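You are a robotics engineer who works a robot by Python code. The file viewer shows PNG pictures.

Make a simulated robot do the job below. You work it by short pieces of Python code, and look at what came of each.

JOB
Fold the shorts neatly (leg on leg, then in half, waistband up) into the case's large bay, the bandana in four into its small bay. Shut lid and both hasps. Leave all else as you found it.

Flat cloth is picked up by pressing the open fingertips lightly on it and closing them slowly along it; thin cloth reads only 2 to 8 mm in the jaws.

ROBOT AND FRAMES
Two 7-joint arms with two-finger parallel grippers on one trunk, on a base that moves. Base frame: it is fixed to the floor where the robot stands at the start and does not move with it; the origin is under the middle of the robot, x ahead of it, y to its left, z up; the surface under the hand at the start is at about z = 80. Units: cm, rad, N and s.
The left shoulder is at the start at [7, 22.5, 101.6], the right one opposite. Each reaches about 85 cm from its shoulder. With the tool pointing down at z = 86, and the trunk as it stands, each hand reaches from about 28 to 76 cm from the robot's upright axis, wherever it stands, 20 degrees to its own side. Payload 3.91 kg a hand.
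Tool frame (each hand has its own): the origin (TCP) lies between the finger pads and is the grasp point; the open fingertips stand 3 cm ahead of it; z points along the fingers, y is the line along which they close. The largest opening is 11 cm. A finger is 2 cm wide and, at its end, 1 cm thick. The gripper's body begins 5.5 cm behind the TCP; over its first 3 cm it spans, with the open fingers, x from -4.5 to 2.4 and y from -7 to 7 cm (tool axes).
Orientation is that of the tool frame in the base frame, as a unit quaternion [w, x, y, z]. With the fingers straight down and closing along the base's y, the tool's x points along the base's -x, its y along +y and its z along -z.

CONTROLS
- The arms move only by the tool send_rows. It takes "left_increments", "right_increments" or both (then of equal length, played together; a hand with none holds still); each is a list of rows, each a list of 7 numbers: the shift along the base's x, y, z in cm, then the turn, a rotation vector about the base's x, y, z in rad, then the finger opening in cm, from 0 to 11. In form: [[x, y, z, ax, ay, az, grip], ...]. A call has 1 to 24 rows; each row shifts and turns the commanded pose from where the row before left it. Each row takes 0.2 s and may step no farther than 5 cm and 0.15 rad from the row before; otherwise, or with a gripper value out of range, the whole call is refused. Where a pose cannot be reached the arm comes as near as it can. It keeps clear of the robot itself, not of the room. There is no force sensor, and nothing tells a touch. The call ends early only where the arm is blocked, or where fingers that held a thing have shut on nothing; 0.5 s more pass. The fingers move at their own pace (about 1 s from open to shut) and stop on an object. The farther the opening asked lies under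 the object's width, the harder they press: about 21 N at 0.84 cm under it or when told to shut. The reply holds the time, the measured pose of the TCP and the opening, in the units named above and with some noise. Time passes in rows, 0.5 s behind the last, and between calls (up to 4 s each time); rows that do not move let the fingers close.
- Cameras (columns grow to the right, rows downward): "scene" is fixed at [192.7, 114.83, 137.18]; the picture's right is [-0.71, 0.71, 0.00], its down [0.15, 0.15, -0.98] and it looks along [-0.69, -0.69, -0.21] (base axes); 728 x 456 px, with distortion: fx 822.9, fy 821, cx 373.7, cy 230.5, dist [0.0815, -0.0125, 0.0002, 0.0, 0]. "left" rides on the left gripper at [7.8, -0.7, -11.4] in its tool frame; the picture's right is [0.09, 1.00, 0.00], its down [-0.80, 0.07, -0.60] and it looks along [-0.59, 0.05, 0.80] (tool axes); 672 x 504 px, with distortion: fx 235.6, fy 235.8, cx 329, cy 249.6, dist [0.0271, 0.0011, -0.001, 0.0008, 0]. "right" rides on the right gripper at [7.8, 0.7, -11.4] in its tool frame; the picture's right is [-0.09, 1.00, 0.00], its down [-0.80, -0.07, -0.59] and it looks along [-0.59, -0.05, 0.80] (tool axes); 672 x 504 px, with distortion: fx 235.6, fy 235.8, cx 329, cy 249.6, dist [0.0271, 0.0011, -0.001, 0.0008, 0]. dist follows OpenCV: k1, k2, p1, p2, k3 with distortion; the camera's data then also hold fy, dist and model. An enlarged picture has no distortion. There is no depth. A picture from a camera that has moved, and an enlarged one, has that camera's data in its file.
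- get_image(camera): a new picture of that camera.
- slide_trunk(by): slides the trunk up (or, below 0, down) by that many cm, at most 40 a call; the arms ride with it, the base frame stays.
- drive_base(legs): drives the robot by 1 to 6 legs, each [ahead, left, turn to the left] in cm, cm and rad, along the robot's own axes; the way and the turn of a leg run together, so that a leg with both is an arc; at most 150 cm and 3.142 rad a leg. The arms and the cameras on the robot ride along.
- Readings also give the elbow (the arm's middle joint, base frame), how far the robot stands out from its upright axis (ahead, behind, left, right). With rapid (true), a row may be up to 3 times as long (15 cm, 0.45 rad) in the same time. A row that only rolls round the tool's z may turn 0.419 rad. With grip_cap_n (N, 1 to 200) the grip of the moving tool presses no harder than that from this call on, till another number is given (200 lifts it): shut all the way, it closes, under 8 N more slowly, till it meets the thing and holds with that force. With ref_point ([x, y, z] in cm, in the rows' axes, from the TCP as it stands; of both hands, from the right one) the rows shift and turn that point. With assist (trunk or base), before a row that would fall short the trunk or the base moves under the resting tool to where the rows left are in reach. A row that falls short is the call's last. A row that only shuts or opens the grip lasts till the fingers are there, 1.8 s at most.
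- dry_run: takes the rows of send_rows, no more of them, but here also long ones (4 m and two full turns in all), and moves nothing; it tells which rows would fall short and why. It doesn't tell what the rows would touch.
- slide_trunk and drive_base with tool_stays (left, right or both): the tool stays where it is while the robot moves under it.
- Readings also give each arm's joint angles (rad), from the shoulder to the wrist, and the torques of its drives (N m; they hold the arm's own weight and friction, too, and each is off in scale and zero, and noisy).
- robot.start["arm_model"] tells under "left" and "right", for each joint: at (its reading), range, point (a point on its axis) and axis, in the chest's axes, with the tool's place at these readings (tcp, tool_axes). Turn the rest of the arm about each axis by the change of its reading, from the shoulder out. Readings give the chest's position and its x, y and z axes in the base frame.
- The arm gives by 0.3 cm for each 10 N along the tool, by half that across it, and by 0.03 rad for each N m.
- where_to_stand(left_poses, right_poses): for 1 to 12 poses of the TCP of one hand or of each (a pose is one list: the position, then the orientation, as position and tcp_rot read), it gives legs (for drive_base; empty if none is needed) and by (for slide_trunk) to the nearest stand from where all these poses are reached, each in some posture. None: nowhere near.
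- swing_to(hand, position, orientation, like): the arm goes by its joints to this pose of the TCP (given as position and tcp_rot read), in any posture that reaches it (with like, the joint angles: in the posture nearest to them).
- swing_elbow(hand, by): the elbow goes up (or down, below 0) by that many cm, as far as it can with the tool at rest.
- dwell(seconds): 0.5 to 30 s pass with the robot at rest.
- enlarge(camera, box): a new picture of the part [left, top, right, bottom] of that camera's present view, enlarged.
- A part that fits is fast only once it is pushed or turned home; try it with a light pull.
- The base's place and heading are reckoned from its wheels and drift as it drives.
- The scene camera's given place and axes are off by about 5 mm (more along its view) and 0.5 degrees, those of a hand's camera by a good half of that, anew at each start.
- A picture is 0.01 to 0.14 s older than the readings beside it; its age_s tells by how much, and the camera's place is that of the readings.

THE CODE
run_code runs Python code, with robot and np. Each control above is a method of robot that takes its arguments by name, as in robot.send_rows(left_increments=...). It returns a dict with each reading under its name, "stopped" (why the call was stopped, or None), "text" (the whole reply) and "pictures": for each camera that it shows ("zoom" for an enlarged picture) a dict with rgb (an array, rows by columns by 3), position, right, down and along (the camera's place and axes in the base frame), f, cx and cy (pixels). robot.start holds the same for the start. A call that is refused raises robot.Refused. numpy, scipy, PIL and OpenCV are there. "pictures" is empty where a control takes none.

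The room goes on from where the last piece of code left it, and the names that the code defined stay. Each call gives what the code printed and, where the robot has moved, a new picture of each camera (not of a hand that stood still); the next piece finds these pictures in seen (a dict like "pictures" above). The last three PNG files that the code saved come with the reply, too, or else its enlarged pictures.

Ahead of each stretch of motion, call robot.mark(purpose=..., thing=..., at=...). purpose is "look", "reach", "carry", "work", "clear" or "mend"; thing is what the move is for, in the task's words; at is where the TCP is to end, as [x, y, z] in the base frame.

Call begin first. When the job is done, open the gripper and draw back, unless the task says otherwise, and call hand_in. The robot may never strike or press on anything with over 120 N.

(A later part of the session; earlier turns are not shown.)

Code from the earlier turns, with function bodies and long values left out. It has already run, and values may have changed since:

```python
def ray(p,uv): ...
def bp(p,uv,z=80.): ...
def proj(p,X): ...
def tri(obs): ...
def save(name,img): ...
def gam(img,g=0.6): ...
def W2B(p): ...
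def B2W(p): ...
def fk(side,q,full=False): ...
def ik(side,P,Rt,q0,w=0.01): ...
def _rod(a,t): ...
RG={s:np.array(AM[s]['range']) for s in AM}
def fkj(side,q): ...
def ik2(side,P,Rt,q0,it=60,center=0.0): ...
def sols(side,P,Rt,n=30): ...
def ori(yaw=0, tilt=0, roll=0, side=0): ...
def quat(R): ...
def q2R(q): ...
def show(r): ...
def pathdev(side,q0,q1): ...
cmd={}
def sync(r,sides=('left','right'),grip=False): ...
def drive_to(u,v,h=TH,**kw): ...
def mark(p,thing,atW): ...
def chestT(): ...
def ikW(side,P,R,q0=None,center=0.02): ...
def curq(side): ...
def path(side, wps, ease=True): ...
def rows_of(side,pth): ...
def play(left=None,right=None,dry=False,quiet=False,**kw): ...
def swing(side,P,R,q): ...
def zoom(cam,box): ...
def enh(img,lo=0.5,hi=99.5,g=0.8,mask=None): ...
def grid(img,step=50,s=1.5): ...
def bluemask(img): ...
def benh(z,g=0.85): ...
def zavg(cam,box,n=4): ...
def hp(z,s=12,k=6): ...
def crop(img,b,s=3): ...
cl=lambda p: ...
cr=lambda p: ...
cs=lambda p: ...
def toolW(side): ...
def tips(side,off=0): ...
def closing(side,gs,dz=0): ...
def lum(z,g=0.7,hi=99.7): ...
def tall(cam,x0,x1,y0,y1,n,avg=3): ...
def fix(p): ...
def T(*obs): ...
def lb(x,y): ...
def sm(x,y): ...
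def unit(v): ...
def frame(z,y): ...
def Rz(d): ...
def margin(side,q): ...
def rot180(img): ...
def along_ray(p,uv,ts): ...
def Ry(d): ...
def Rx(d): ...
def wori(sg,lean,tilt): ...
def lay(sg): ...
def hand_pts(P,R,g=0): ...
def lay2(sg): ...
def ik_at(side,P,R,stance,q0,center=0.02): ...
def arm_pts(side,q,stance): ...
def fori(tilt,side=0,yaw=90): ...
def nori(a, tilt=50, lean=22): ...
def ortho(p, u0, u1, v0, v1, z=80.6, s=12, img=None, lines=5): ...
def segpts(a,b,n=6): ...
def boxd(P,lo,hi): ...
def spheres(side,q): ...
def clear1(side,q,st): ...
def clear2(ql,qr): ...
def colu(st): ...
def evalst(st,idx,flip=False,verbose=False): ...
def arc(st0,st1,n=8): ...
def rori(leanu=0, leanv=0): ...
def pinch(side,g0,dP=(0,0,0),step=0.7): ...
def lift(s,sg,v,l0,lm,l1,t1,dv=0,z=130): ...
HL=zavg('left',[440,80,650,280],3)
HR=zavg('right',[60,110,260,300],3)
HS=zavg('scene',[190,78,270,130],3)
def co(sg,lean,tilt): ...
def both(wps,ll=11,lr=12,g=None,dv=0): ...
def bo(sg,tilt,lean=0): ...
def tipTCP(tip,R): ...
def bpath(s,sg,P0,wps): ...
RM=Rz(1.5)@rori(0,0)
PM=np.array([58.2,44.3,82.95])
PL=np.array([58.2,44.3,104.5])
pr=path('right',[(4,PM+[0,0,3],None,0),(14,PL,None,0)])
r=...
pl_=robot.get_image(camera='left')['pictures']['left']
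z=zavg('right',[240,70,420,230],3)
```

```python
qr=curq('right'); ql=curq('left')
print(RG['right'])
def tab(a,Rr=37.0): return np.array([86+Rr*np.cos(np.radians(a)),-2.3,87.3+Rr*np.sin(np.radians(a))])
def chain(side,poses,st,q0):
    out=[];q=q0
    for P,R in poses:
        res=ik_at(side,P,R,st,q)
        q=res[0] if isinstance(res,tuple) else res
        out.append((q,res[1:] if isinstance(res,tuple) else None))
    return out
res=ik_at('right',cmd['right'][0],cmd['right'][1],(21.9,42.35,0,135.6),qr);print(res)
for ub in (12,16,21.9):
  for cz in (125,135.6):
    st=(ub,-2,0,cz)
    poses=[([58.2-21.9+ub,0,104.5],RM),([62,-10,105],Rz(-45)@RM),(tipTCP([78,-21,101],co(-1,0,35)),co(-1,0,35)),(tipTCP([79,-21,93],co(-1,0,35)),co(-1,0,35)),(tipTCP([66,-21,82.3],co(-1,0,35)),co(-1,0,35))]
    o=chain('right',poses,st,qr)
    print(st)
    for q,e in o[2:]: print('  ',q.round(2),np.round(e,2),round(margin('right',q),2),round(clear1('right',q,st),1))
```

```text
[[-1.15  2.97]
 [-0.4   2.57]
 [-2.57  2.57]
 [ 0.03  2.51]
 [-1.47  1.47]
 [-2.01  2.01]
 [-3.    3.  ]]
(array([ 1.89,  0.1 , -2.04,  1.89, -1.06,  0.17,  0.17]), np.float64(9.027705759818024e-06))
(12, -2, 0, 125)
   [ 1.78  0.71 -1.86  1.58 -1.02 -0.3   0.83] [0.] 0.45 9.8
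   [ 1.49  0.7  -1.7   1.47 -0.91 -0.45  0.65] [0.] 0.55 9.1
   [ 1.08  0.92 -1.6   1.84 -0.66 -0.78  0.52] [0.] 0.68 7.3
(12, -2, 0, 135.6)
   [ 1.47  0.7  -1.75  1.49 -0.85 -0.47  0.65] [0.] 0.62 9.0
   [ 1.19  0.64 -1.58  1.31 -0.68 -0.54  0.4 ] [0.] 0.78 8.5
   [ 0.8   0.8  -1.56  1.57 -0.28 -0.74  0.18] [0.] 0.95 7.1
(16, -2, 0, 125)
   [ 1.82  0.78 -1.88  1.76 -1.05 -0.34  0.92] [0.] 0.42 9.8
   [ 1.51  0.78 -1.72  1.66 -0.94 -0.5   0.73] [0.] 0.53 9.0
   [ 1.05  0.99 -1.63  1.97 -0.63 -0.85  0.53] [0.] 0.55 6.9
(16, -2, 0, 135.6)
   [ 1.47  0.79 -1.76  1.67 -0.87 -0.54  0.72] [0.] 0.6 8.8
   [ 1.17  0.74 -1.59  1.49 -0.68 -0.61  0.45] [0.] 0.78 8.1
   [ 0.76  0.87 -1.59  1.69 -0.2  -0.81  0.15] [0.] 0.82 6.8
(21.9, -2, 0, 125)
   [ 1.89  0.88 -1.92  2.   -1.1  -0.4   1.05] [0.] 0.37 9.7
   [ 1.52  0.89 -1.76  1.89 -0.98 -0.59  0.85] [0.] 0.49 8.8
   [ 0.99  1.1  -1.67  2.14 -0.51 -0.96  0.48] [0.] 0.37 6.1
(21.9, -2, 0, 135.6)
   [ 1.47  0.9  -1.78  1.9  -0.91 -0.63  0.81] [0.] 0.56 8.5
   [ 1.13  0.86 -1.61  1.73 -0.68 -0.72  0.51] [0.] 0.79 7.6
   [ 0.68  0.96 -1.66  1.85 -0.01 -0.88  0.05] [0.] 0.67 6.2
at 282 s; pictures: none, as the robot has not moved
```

```python
def fo(tilt,yaw=0): return Rz(yaw)@rori(-tilt,0)   # camera up, closing along v, fingers forward by tilt
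print(fo(60).round(2))
for ub in (12,16,21.9):
  for cz in (135.6,):
    st=(ub,-2,0,cz)
    q0=chain('right',[([58.2-21.9+ub,0,104.5],RM),([62,-10,105],Rz(-45)@RM),(tipTCP([66,-21,82.3],co(-1,0,35)),co(-1,0,35))],st,qr)[-1][0]
    for yaw in (0,):
        poses=[([70,-12,105],Rz(-45)@fo(45))]+[(tipTCP(tab(a)+1*fo(t)[:,2],fo(t)),fo(t)) for a,t in ((75,75),(100,65),(125,55),(150,48),(180,45))]+[(tipTCP([46,-18,89],fo(40)),fo(40)),(tipTCP([49.5,-18,84],fo(50)),fo(50)),(tipTCP([46,14,89],fo(40)),fo(40)),(tipTCP([49.5,14,84],fo(50)),fo(50))]
        o=chain('right',poses,st,q0)
        print(st)
        for (q,e),(P,R) in zip(o[1:],poses[1:]): print('  ',P.round(0),q.round(2),np.round(e,2),round(margin('right',q),2),round(clear1('right',q,st),1))
```

```text
[[ 0.5   0.    0.87]
 [ 0.   -1.    0.  ]
 [ 0.87  0.   -0.5 ]]
(12, -2, 0, 135.6)
   [ 94.  -2. 124.] [ 1.59  0.08 -1.78  0.88 -0.34 -0.7  -1.12] [0.] 0.49 8.8
   [ 78.  -2. 125.] [ 1.31  0.34 -1.18  1.59 -0.92 -1.2  -1.07] [0.] 0.55 6.5
   [ 63.  -2. 119.] [ 0.63  0.28 -0.82  2.07 -0.59 -1.67 -1.69] [0.] 0.34 7.0
   [ 52.  -2. 107.] [ 0.64  0.5  -1.27  2.2  -0.43 -1.68 -1.4 ] [0.] 0.31 5.6
   [48. -2. 89.] [ 1.01  0.32 -2.07  1.84 -0.43 -1.45 -0.68] [0.] 0.5 3.6
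   [ 44. -18.  91.] [ 1.49  0.34 -2.57  2.2  -0.82 -1.29  0.16] [0.74] 0.0 3.5
   [ 47. -18.  86.] [ 1.3   0.16 -2.57  1.88 -1.29 -1.4   0.7 ] [4.83] 0.0 3.7
   [44. 14. 91.] [ 0.68 -0.09 -1.68  1.49 -0.64 -1.59 -0.82] [0.] 0.31 1.8
   [47. 14. 86.] [ 0.81 -0.19 -2.03  1.27 -0.28 -1.46 -0.84] [0.] 0.21 2.0
(16, -2, 0, 135.6)
   [ 94.  -2. 124.] [ 1.48  0.23 -1.59  1.15 -0.28 -0.89 -1.34] [0.] 0.63 8.7
   [ 78.  -2. 125.] [ 1.03  0.33 -0.95  1.78 -0.71 -1.41 -1.45] [0.] 0.6 7.1
   [ 63.  -2. 119.] [ 0.61  0.32 -0.91  2.19 -0.48 -1.75 -1.73] [0.] 0.26 6.8
   [ 52.  -2. 107.] [ 0.67  0.51 -1.39  2.28 -0.41 -1.77 -1.33] [0.] 0.23 2.9
   [48. -2. 89.] [ 0.95  0.29 -2.08  1.89 -0.55 -1.55 -0.54] [0.] 0.46 2.5
   [ 44. -18.  91.] [ 1.39  0.37 -2.57  2.24 -0.87 -1.42  0.2 ] [0.01] 0.0 1.6
   [ 47. -18.  86.] [ 1.13  0.16 -2.57  1.86 -1.47 -1.56  0.87] [0.25] 0.0 2.4
   [44. 14. 91.] [ 0.63 -0.1  -1.74  1.54 -0.59 -1.66 -0.82] [0.] 0.31 1.0
   [47. 14. 86.] [ 0.77 -0.21 -2.06  1.31 -0.33 -1.54 -0.76] [0.] 0.19 1.2
(21.9, -2, 0, 135.6)
   [ 94.  -2. 124.] [ 1.42  0.36 -1.52  1.44 -0.28 -1.08 -1.37] [0.] 0.76 8.1
   [ 78.  -2. 125.] [ 0.88  0.35 -0.92  2.   -0.55 -1.57 -1.63] [0.] 0.44 7.2
   [ 63.  -2. 119.] [ 0.64  0.38 -1.07  2.34 -0.35 -1.88 -1.7 ] [0.] 0.13 6.1
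   [ 52.  -2. 107.] [ 0.7   0.48 -1.56  2.37 -0.41 -1.91 -1.19] [0.] 0.09 -3.0
   [48. -2. 89.] [ 0.84  0.26 -2.1   1.93 -0.63 -1.7  -0.43] [0.] 0.31 1.1
   [ 44. -18.  91.] [ 1.15  0.5  -2.46  2.28 -0.95 -1.65  0.13] [0.] 0.1 -0.8
   [ 47. -18.  86.] [ 1.06  0.29 -2.57  1.98 -1.01 -1.73  0.37] [0.] 0.0 0.7
   [44. 14. 91.] [ 0.57 -0.12 -1.84  1.59 -0.49 -1.76 -0.82] [0.] 0.24 -0.3
   [47. 14. 86.] [ 0.69 -0.25 -2.1   1.35 -0.39 -1.65 -0.67] [0.] 0.15 -0.5
at 282 s; pictures: none, as the robot has not moved
```

```python
zz=zoom('scene',[280,190,460,350])
def on_v(p,uv,v):
    p=fix(p);d=B2W(np.array(p['right'])*(uv[0]-p['cx'])/p['f']+np.array(p['down'])*(uv[1]-p['cy'])/p['f']+np.array(p['along']));o=B2W(p['position'])
    return o+d*(v-o[1])/d[1]
for uv in [(431,272),(263,251),(440,64)]: print(uv,on_v(zz,uv,46))
```

```text
(431, 272) [52.31 46.   88.57]
(263, 251) [65.04 46.   90.29]
(440, 64) [ 51.72  46.   104.65]
at 282 s; pictures: 526_zoom.png
```

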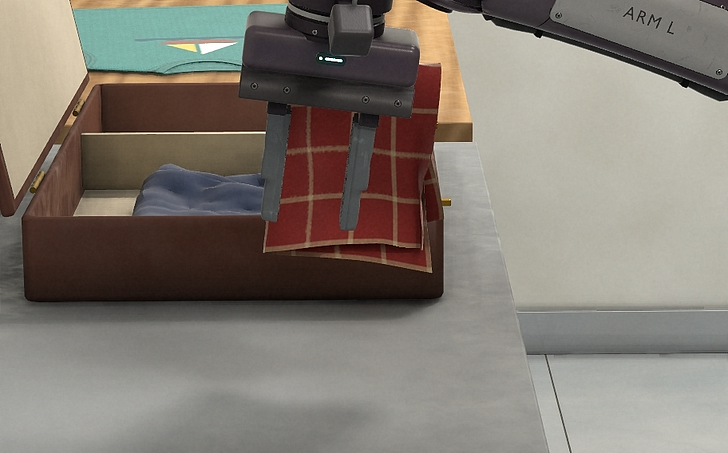

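```python
mark('carry','bandana',[48.3,0,104.5])
r=drive_to(12,-2)
z=zoom('scene',[280,190,460,350]); save('a.png',z['rgb'])
```

```text
left W [ 49.71  24.98 101.02] g 4.01 q [-0.21 -0.12  0.17  2.25  0.09 -1.9  -1.82]
right W [ 48.3    1.31 104.47] g 0.32 q [ 1.78  0.14 -1.93  1.89 -1.2   0.1   0.12]
robot [11.87 -1.34] -0.743 chest z 135.62 t 284.8
at 285 s; pictures: scene, right, left, a.png
```

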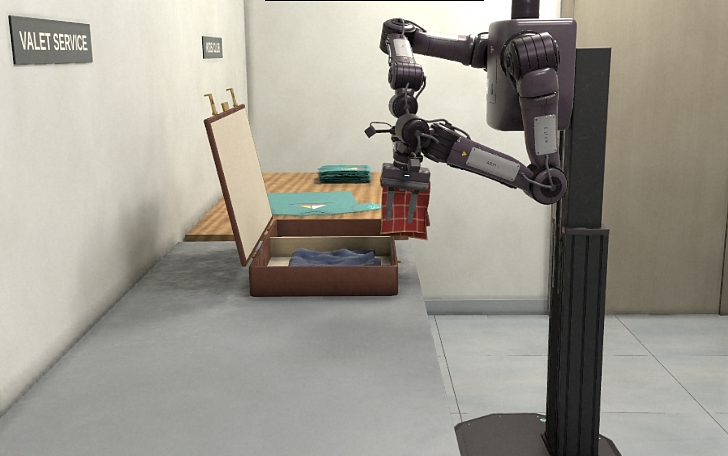

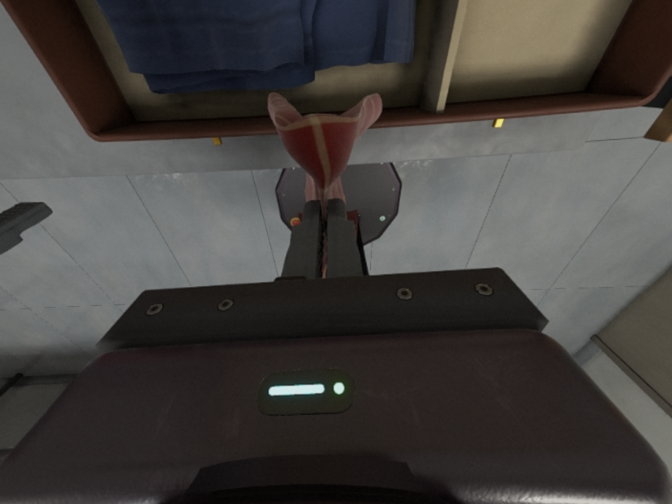

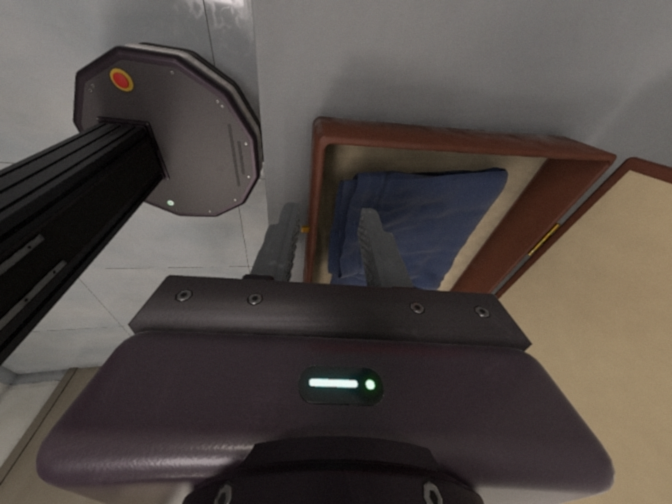

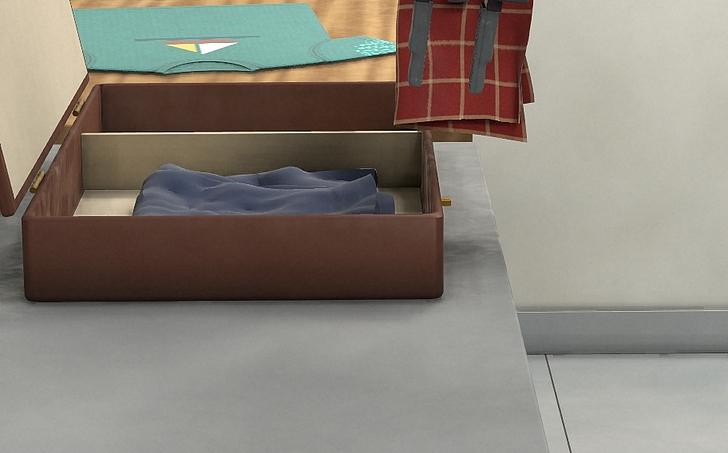

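```python
R1=robot.get_image(camera='right')['pictures']['right']; L1=robot.get_image(camera='left')['pictures']['left']
o=ortho(R1,44,66,-36,30,z=86.9,s=14,img=gam(R1['rgb'],0.7)); save('a.png',o)
o=ortho(L1,44,92,-10,32,z=86.9,s=14,img=gam(L1['rgb'],0.7)); save('b.png',o)
print(toolW('right'),toolW('left'),cmd)
```

```text
(array([ 48.3 ,   1.31, 104.47]), array([[ 1.  ,  0.05, -0.  ],
       [ 0.05, -1.  , -0.  ],
       [-0.  ,  0.  , -1.  ]])) (array([ 49.71,  24.98, 101.02]), array([[-0.03,  0.99,  0.14],
       [ 1.  ,  0.05, -0.08],
       [-0.08,  0.14, -0.99]])) {'left': [array([ 49.71,  24.98, 101.02]), array([[-0.03,  0.99,  0.14],
       [ 1.  ,  0.05, -0.08],
       [-0.08,  0.14, -0.99]]), 4], 'right': [array([ 48.3 ,   1.31, 104.47]), array([[ 1.  ,  0.05, -0.  ],
       [ 0.05, -1.  , -0.  ],
       [-0.  ,  0.  , -1.  ]]), 0]}
at 285 s; pictures: a.png, b.png
```

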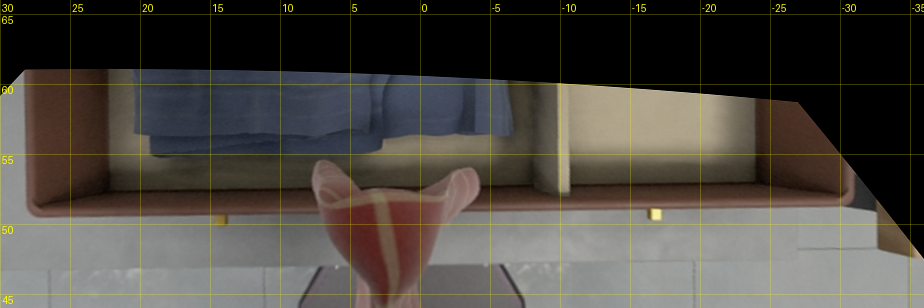

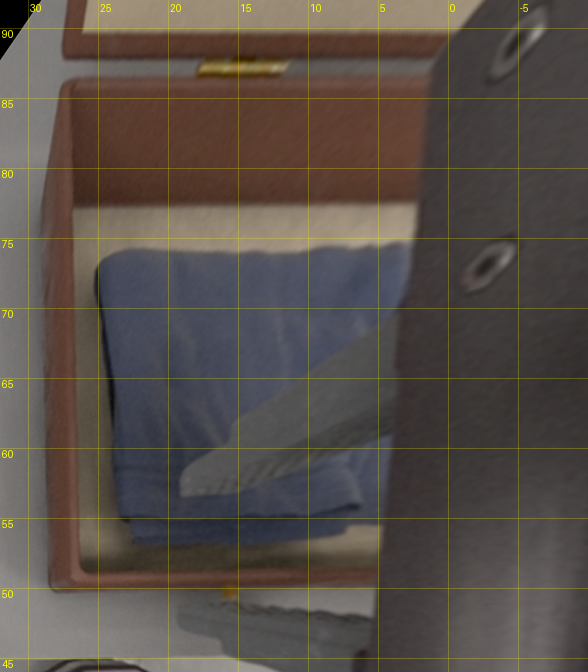

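```python
RB=co(-1,0,33); VB=-19.8
Pa=tipTCP([77,VB,100.6],RB)
pr=path('right',[(19,Pa,RB,0)])
r=play(right=pr,dry=True)
if 'every row' in r['text']:
    mark('carry','bandana',Pa)
    r=play(right=pr)
    z=zoom('scene',[230,150,410,300]); save('a.png',z['rgb'])
```

```text
DRY: every row is in reach
left W [ 49.75  24.95 101.02] g 4.01 q [-0.21 -0.12  0.17  2.25  0.09 -1.9  -1.82]
right W [ 75.38 -19.78 103.15] g 0.32 q [ 1.6   0.7  -1.93  1.57 -0.84 -0.41  0.79]
robot [11.87 -1.36] -0.743 chest z 135.59 t 290.3
right err [0.02 0.04 0.03] [-0.01 -0.    0.  ]
at 290 s; pictures: scene, right, a.png
```

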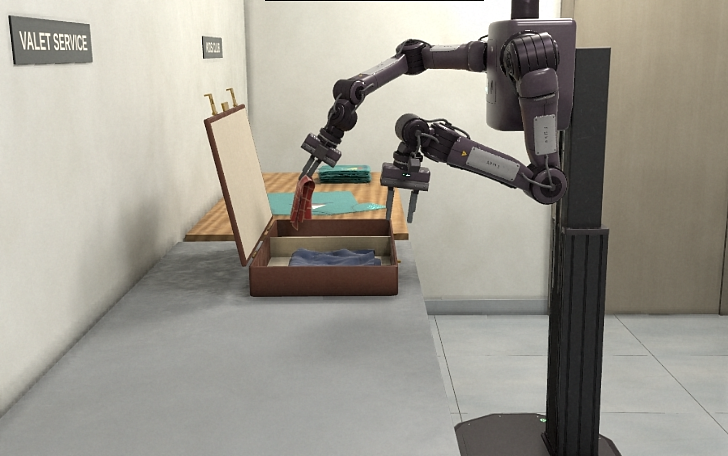

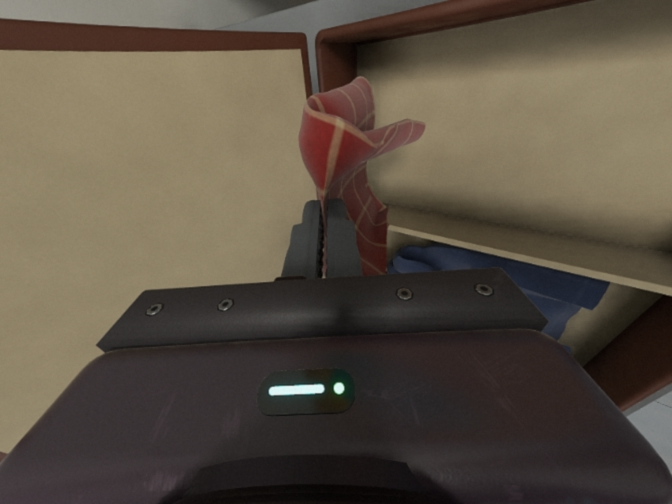

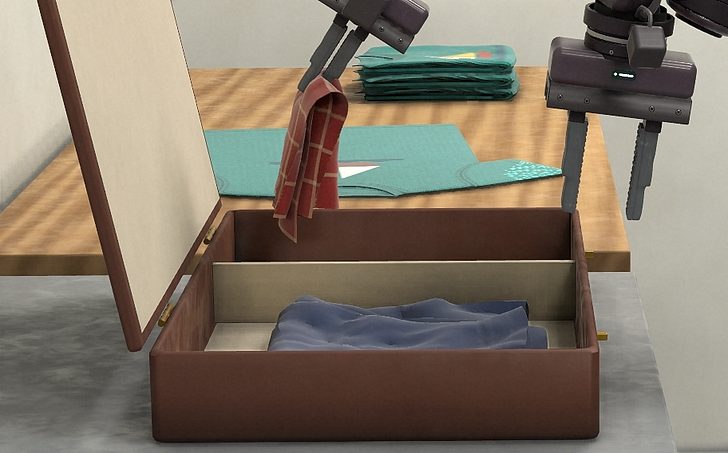

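```python
ZS=zavg('scene',[270,165,340,245],3); save('a.png',ZS['rgb'])
ZR=zavg('right',[270,60,450,290],3); save('b.png',gam(ZR['rgb'],0.7))
R2=robot.get_image(camera='right')['pictures']['right']
save('c.png',ortho(R2,55,92,-34,-2,z=86.9,s=18,img=gam(R2['rgb'],0.7)))
print(ZS['rgb'].shape,ZR['rgb'].shape)
```

```text
(453, 728, 3) (506, 672, 3)
at 290 s; pictures: a.png, b.png, c.png
```

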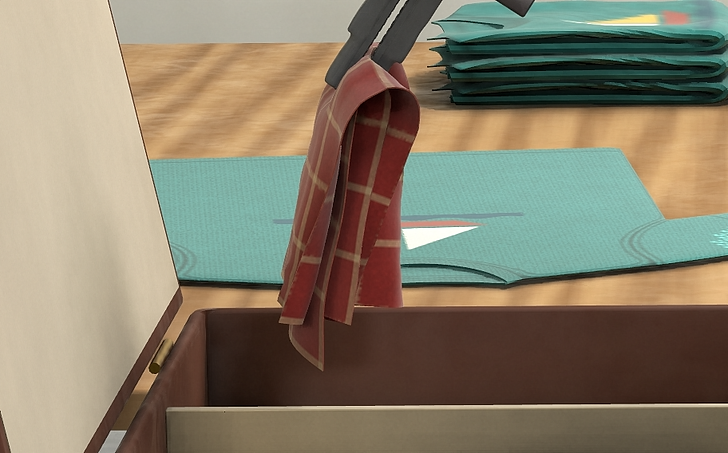

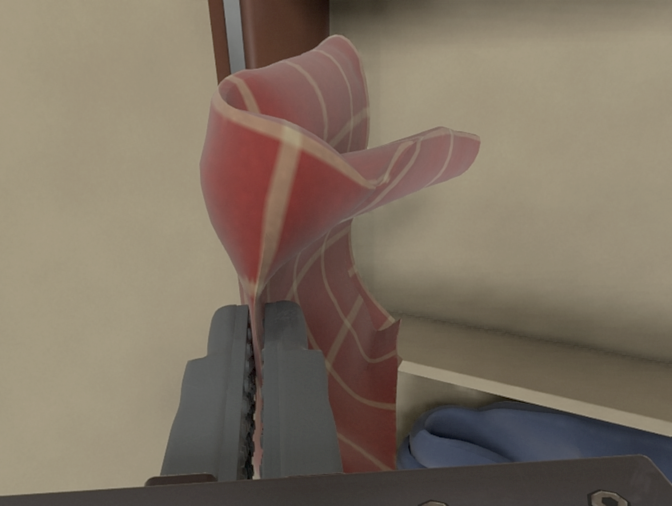

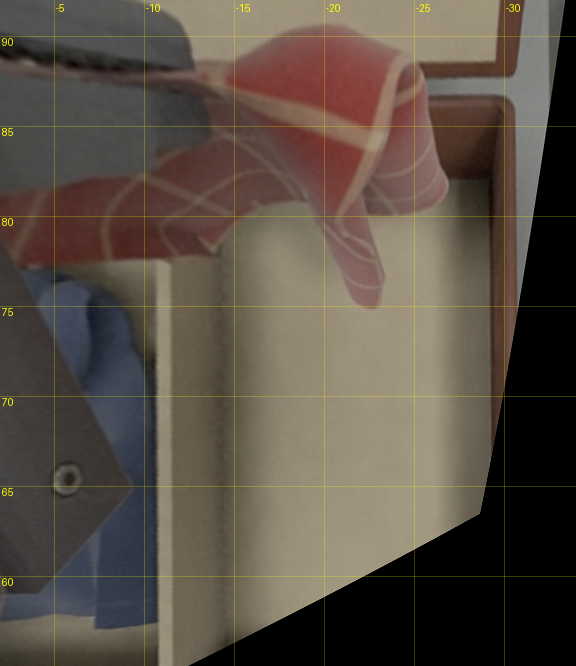

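```python
def tp(u,z,t,v=VB): return tipTCP([u,v,z],co(-1,0,t)),co(-1,0,t)
wp=[(5,)+tp(79.2,94.2,35)+(0,),(3,)+tp(76.3,92.0,35)+(0,),(3,)+tp(72.3,89.8,35,VB-0.05)+(0,),(3,)+tp(68.4,86.7,34,VB-0.1)+(0,),(3,)+tp(65.8,84.0,32,VB-0.1)+(0,),(3,)+tp(65.0,82.6,31,VB-0.1)+(0,)]
pr=path('right',wp)
for P,R,g in pr[-4:]:
    H=hand_pts(P,R,3);print(P.round(1),H[np.argsort(H[:,2])[4:6]].round(1).tolist())
r=play(right=pr,dry=True)
if 'every row' in r['text']:
    mark('carry','bandana',pr[-1][0])
    r=play(right=pr)
    z=zoom('scene',[250,190,410,290]); save('a.png',z['rgb'])
```

```text
[ 64.2 -19.9  86.5] [[55.3, -15.5, 87.5], [55.4, -22.4, 87.5]]
[ 63.9 -19.9  86. ] [[55.0, -15.5, 87.0], [55.0, -22.4, 87.0]]
[ 63.6 -19.9  85.5] [[54.8, -22.4, 86.5], [54.7, -15.5, 86.5]]
[ 63.5 -19.9  85.2] [[54.6, -15.5, 86.3], [54.6, -22.4, 86.3]]
DRY: every row is in reach
left W [ 49.75  24.96 101.02] g 4.01 q [-0.21 -0.12  0.17  2.25  0.09 -1.9  -1.82]
right W [ 63.42 -19.85  85.19] g 0.32 q [ 1.29  0.7  -2.17  1.62 -0.37 -0.65  0.7 ]
robot [11.87 -1.36] -0.743 chest z 135.66 t 294.7
right err [-0.03  0.06  0.02] [ 0.   -0.01  0.  ]
at 295 s; pictures: scene, right, a.png
```

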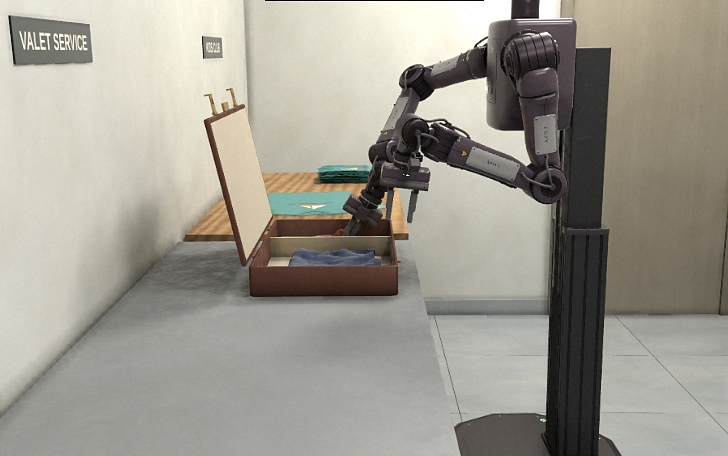

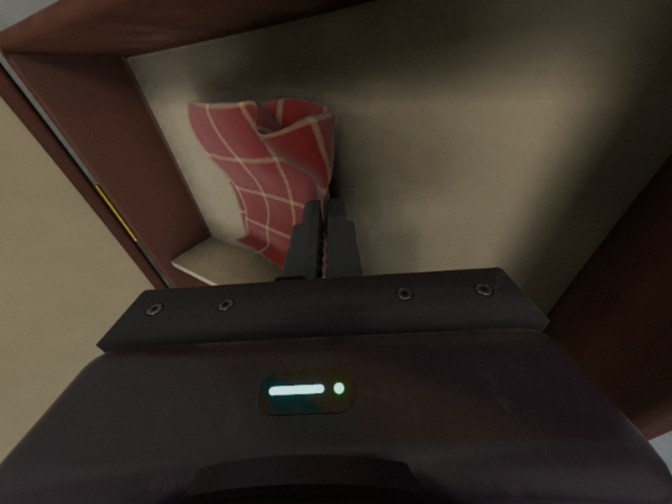

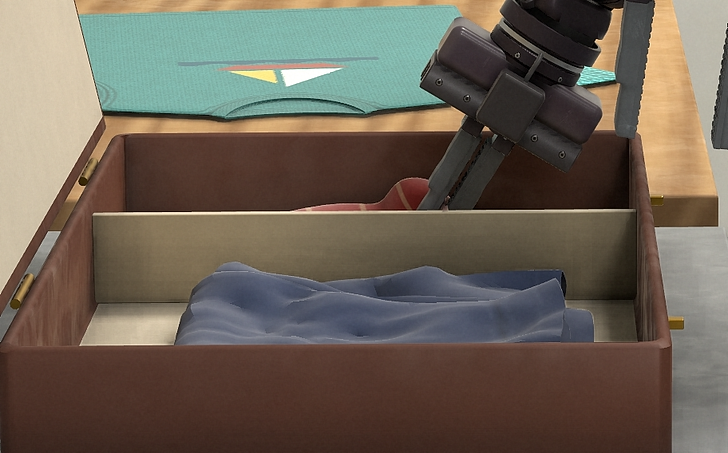

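```python
ZR=zavg('right',[160,70,400,290],4); save('b.png',gam(ZR['rgb'],0.65))
R3=robot.get_image(camera='right')['pictures']['right']
save('c.png',ortho(R3,55,88,-33,-8,z=81.5,s=20,img=gam(R3['rgb'],0.65)))
```

```text
at 295 s; pictures: b.png, c.png
```

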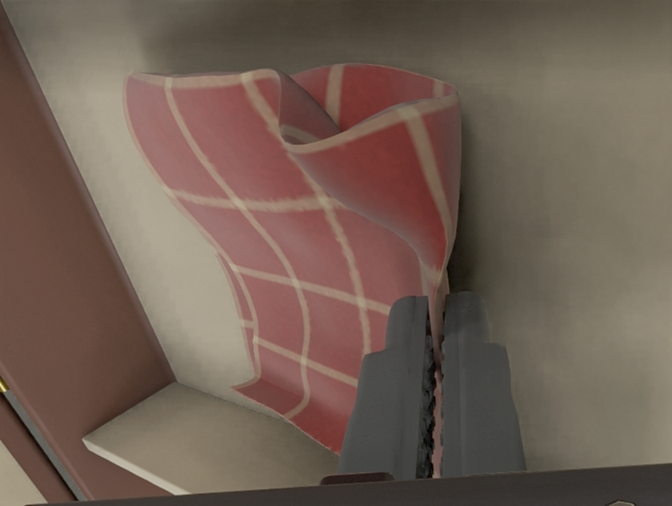

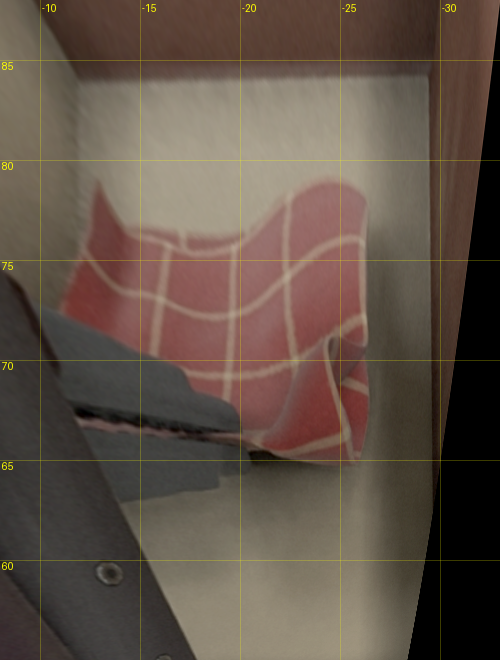

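```python
P0,R0c,_=cmd['right']
Pe=np.array([61.0,-20.5,95.0]); Re=co(-1,0,22)
mark('clear','bandana',Pe)
pr=[(P0,R0c,2.6)]
cmd0=cmd['right']; 
pr+=path('right',[(4,P0-2.6*R0c[:,2]+[0,0,0.2],R0c,2.6),(6,Pe,Re,2.6)])
r=play(right=pr)
z=zoom('scene',[250,190,410,290]); save('a.png',z['rgb'])
R3=seenp=robot.get_image(camera='right')['pictures']['right']
save('c.png',ortho(R3,55,88,-33,-8,z=81.5,s=20,img=gam(R3['rgb'],0.65)))
```

```text
left W [ 49.75  24.93 101.03] g 4.01 q [-0.21 -0.12  0.17  2.25  0.09 -1.9  -1.82]
right W [ 60.99 -20.5   95.04] g 2.6 q [ 1.49  0.85 -2.02  1.88 -0.85 -0.52  0.91]
robot [11.87 -1.36] -0.743 chest z 135.6 t 298.2
right err [-0.01 -0.    0.04] [ 0.   -0.01  0.01]
at 298 s; pictures: scene, right, a.png, c.png
```

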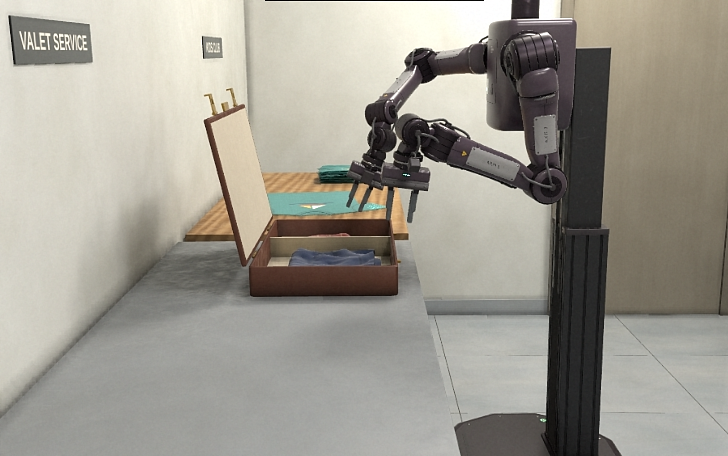

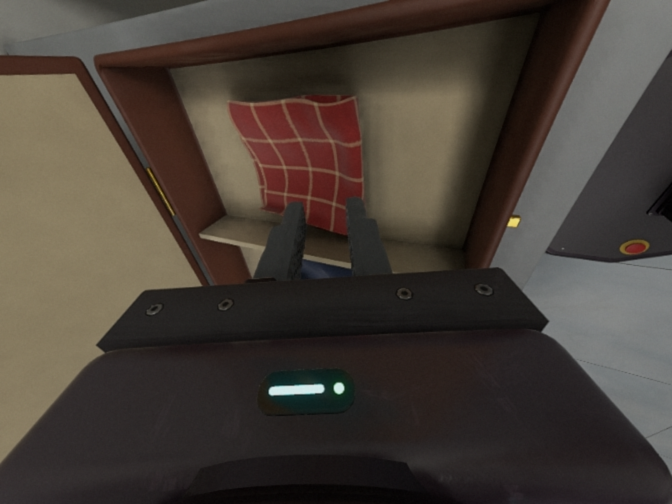

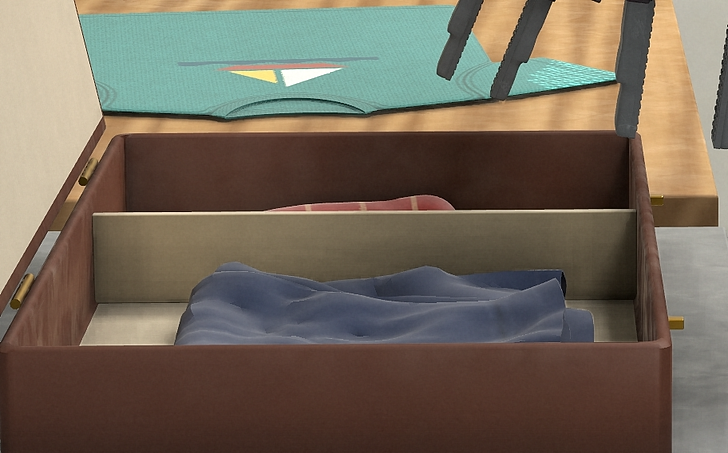

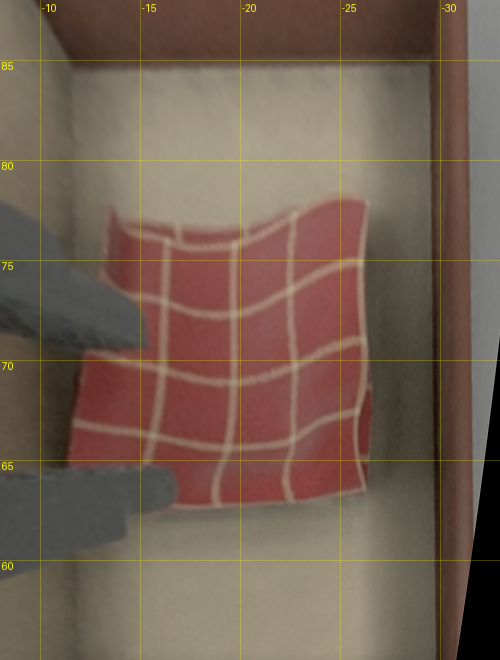

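```python
ZR=zavg('right',[210,75,390,245],5); save('a.png',gam(ZR['rgb'],0.62))
ZS=zavg('scene',[295,222,365,250],3); save('b.png',ZS['rgb'])
ZL=zavg('left',[290,140,560,310],3); save('c.png',gam(ZL['rgb'],0.62))
```

```text
at 298 s; pictures: a.png, b.png, c.png
```

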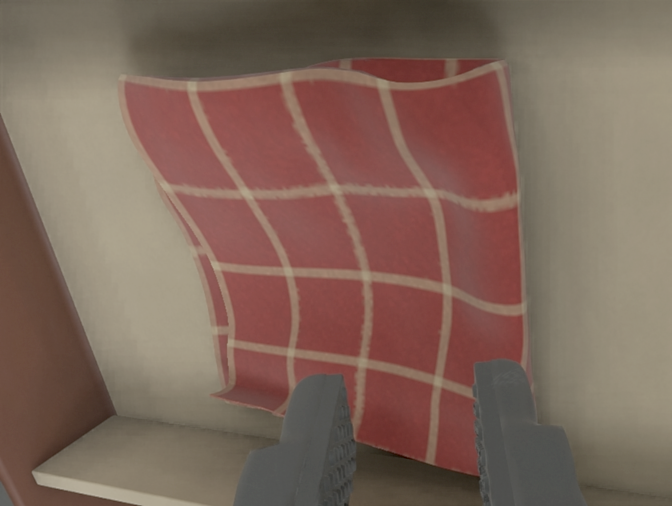

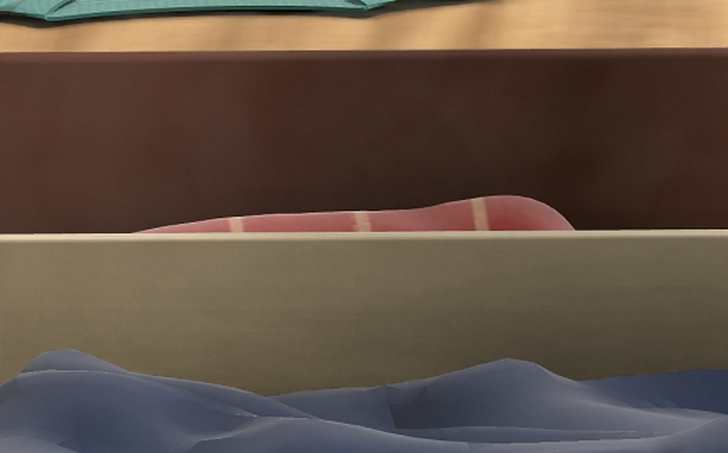

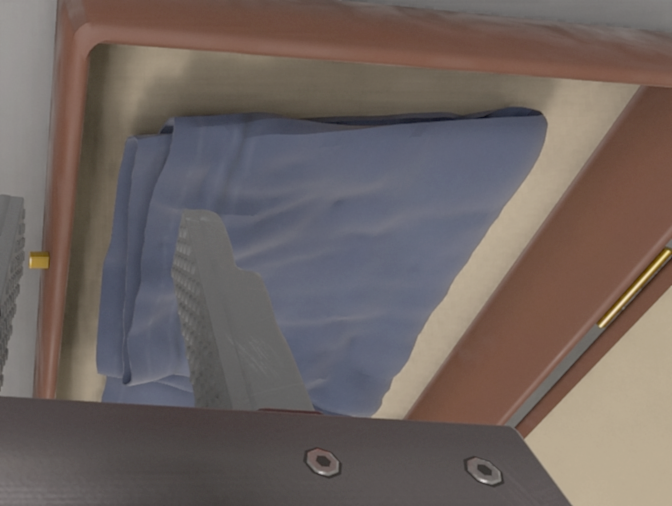

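```python
Rp=co(-1,0,0)
Pp=np.array([68.6,-24.0,84.35])
pr=path('right',[(6,Pp+[-0.3,0.1,5.0],Rp,6.0),(4,Pp,Rp,6.0)])
r=play(right=pr,dry=True)
if 'every row' in r['text']:
    mark('work','bandana',Pp)
    r=play(right=pr)
    ZR=zavg('right',[130,60,520,300],2); save('a.png',gam(ZR['rgb'],0.62))
```

```text
DRY: every row is in reach
left W [ 49.73  24.96 101.03] g 4.01 q [-0.21 -0.12  0.17  2.25  0.09 -1.9  -1.82]
right W [ 68.61 -23.88  84.38] g 6.01 q [ 1.29  0.41 -2.02  0.92 -0.96  0.11  0.6 ]
robot [11.87 -1.36] -0.743 chest z 135.61 t 300.6
right err [0.01 0.12 0.03] [ 0.   -0.    0.01]
at 301 s; pictures: scene, right, a.png
```

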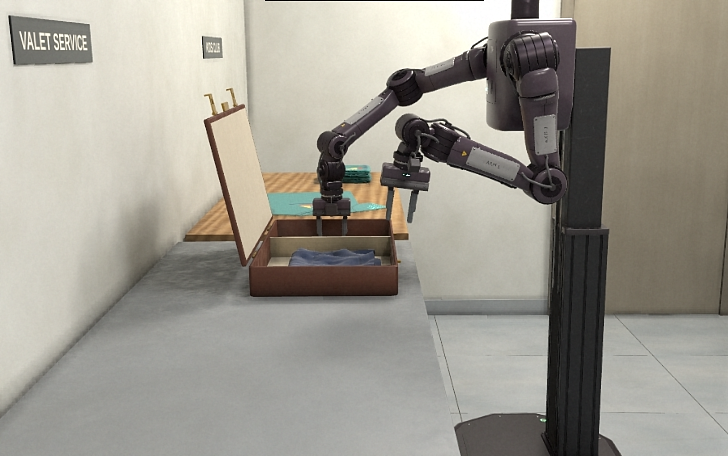

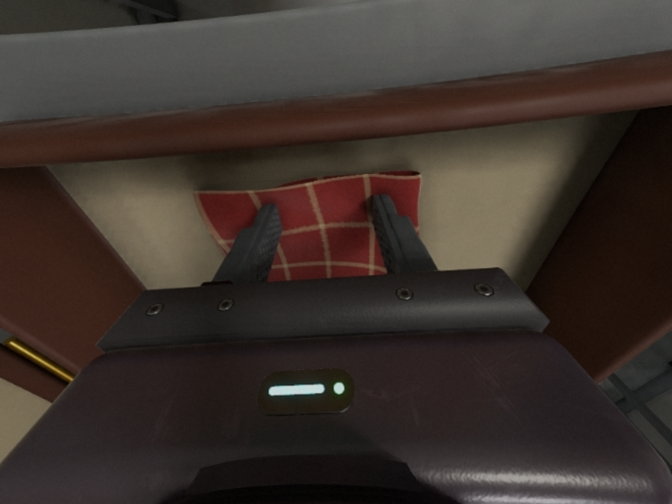

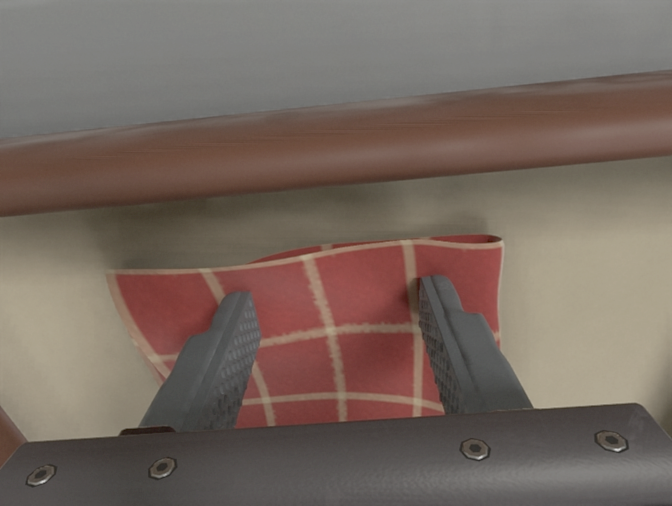

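```python
ZH=zavg('scene',[190,78,270,128],4); save('a.png',ZH['rgb'])
for n,p in (('HL',HL),('HR',HR),('HS',HS)): print(n,B2W(p['position']),p['f'],p['rgb'].shape)
save('b.png',gam(HL['rgb'],0.7)); save('c.png',gam(HR['rgb'],0.7))
```

```text
HL [ 71.17  23.49 145.52] 607.9 (506, 672, 3)
HR [ 69.62 -12.52 145.63] 633.8 (506, 672, 3)
HS [ 59.7  216.23 137.18] 7164.0 (453, 728, 3)
at 301 s; pictures: a.png, b.png, c.png
```

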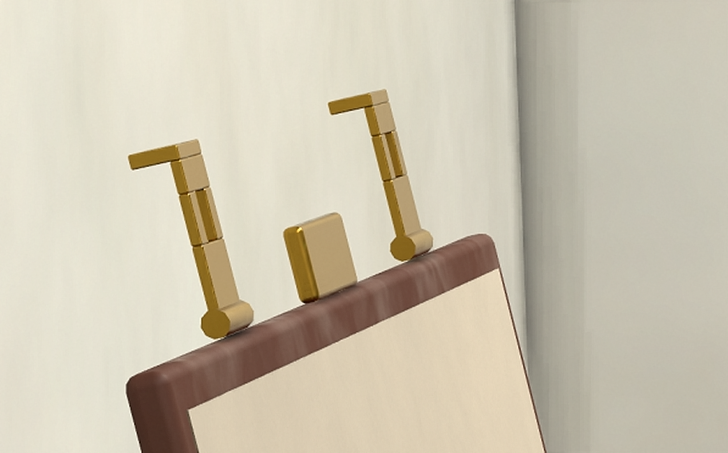

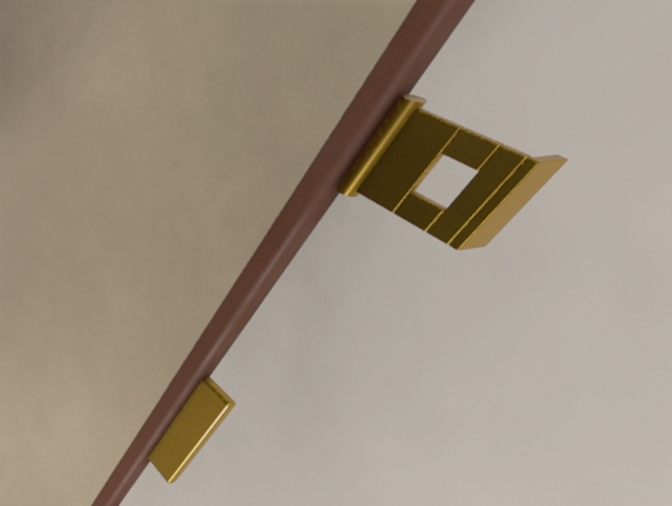

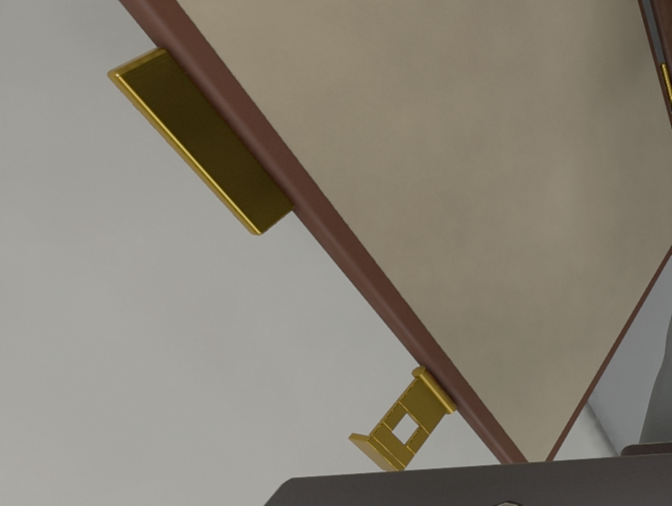

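```python
ZG=zavg('scene',[232,222,292,272],4); save('a.png',gam(ZG['rgb'],0.75))
ZP=zavg('scene',[365,222,425,272],4); save('b.png',gam(ZP['rgb'],0.75))
ZLh=zavg('left',[500,130,670,300],4); save('c.png',gam(ZLh['rgb'],0.7))
```

```text
at 301 s; pictures: a.png, b.png, c.png
```

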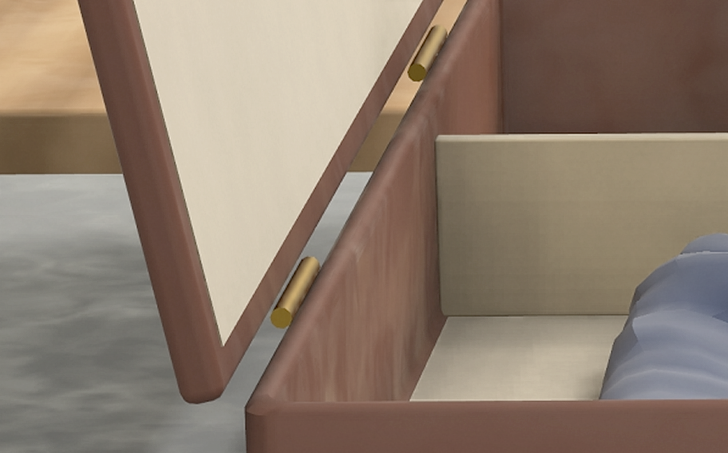

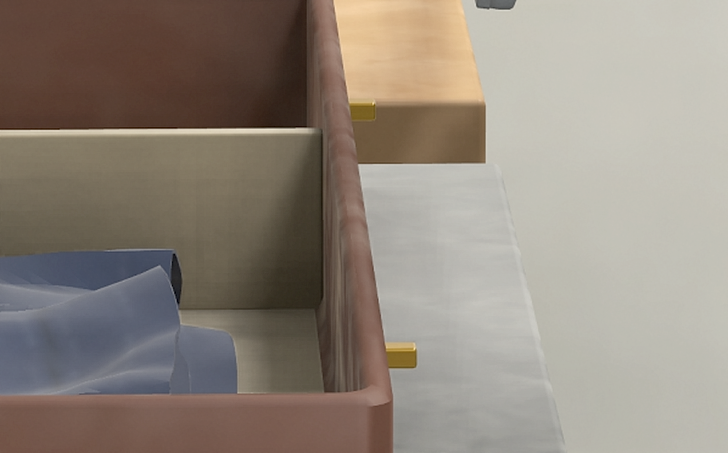

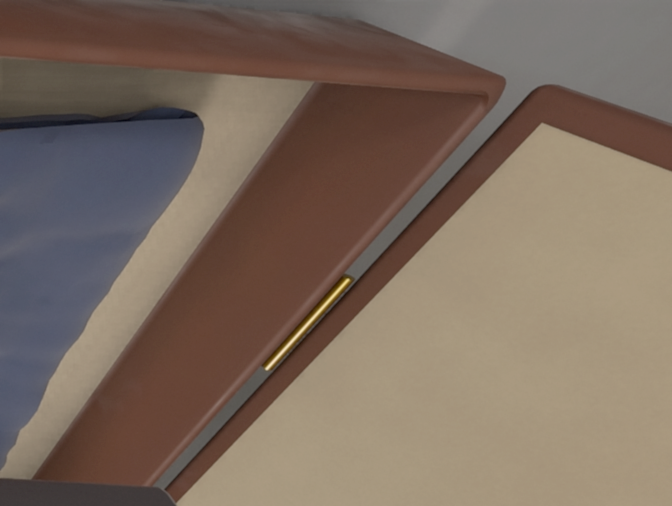

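```python
for n,p,uv,v in [('hingeL',ZG,(281,318),17.8),('hingeR',ZG,(417,72),-14.2),('back corner',ZG,(246,408),28),('rim top back',ZG,(300,402),27.2),('front corner',ZP,(393,402),28),('rim top front',ZP,(330,395),27.2),('pinL tip',ZP,(417,356),15.2),('pinR tip',ZP,(375,110),-17),('tab base',ZH,(306,302),2.2),('tab tip',ZH,(289,229),2.2),('haspL axis',ZH,(215,323),16.6),('haspR axis',ZH,(402,247),-15.5),('haspL tip',ZH,(174,146),16.4),('haspL Ltip',ZH,(130,162),16.4),('slot lo',ZH,(195,246),16.4),('slot hi',ZH,(183,193),16.4),('lid top outer',ZH,(127,384),28),('lid top inner',ZH,(178,372),28),('lid bot outer',ZG,(183,404),28),('lid bot inner',ZG,(223,396),28)]:
    print(n,on_v(p,uv,v).round(2))
def onz(p,uv,z):
    return B2W(bp(fix(p),uv,z))
print('L cam hinge ends',onz(ZLh,(350,277),86.9),onz(ZLh,(265,371),86.9),'corner',onz(ZLh,(505,80),86.7))
print('R2 hinge/corner',onz(R2,(317,30),86.8))
print('R3 hinge ends',onz(R3,(149,169),86.9),onz(R3,(174,215),86.9),'corner',onz(R3,(95,56),86.8),'pin',onz(R3,(519,222),85.3),onz(R3,(509,222),85.3))
print('R1 pins',onz(R1,(217,144),85.3),onz(R1,(498,127),85.3))
```

```text
hingeL [85.99 17.8  88.05]
hingeR [ 85.69 -14.2   88.03]
back corner [85.63 28.   88.2 ]
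rim top back [84.33 27.2  88.14]
front corner [50.48 28.   88.19]
rim top front [52.1  27.2  88.18]
pinL tip [49.19 15.2  86.14]
pinR tip [ 48.9  -17.    86.05]
tab base [ 94.23   2.2  122.77]
tab tip [ 94.63   2.2  124.82]
haspL axis [ 94.34  16.6  123.22]
haspR axis [ 94.08 -15.5  123.2 ]
haspL tip [ 95.26  16.4  127.84]
haspL Ltip [ 96.44  16.4  127.43]
slot lo [ 94.82  16.4  125.23]
slot hi [ 95.08  16.4  126.62]
lid top outer [ 94.63  28.   122.53]
lid top inner [ 93.34  28.   122.83]
lid bot outer [87.26 28.   88.31]
lid bot inner [86.22 28.   88.52]
L cam hinge ends [[87.3  17.81 86.9 ]] [[87.4  11.39 86.9 ]] corner [[86.34 27.55 86.7 ]]
R2 hinge/corner [[ 86.4  -30.61  86.8 ]]
R3 hinge ends [[ 88.12 -20.16  86.9 ]] [[ 88.09 -13.85  86.9 ]] corner [[ 87.09 -30.49  86.8 ]] pin [[ 49.24 -17.77  85.3 ]] [[ 49.84 -17.68  85.3 ]]
R1 pins [[49.59 15.04 85.3 ]] [[ 49.96 -17.97  85.3 ]]
at 301 s; pictures: none, as the robot has not moved
```

```python
ZF=zavg('scene',[370,180,430,235],3); save('a.png',ZF['rgb'])
ZB=zavg('scene',[345,255,415,305],3); save('b.png',gam(ZB['rgb'],0.75))
print(tips('left'))
P,R=toolW('left')
for y in (-2,2,-3,3):
  for x in (-1,1):
    X=P+R@[x,y,3]; print(x,y,X.round(2),np.round(proj(fix(ZF),W2B(X)),1))
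```

```text
[[48.14 25.63 97.71]
 [48.21 23.64 97.88]
 [52.11 25.82 98.26]
 [52.18 23.82 98.43]]
-1 -2 [48.21 23.64 97.88] [[422.2 350.4]]
1 -2 [48.15 25.63 97.71] [[428.6 370.1]]
-1 2 [52.17 23.82 98.43] [[286.6 333.4]]
1 2 [52.1  25.81 98.26] [[291.6 353. ]]
-1 -3 [47.23 23.59 97.74] [[456.  354.6]]
1 -3 [47.16 25.58 97.57] [[462.7 374.4]]
-1 3 [53.16 23.87 98.57] [[252.6 329.2]]
1 3 [53.09 25.86 98.4 ] [[257.3 348.8]]
at 301 s; pictures: a.png, b.png
```

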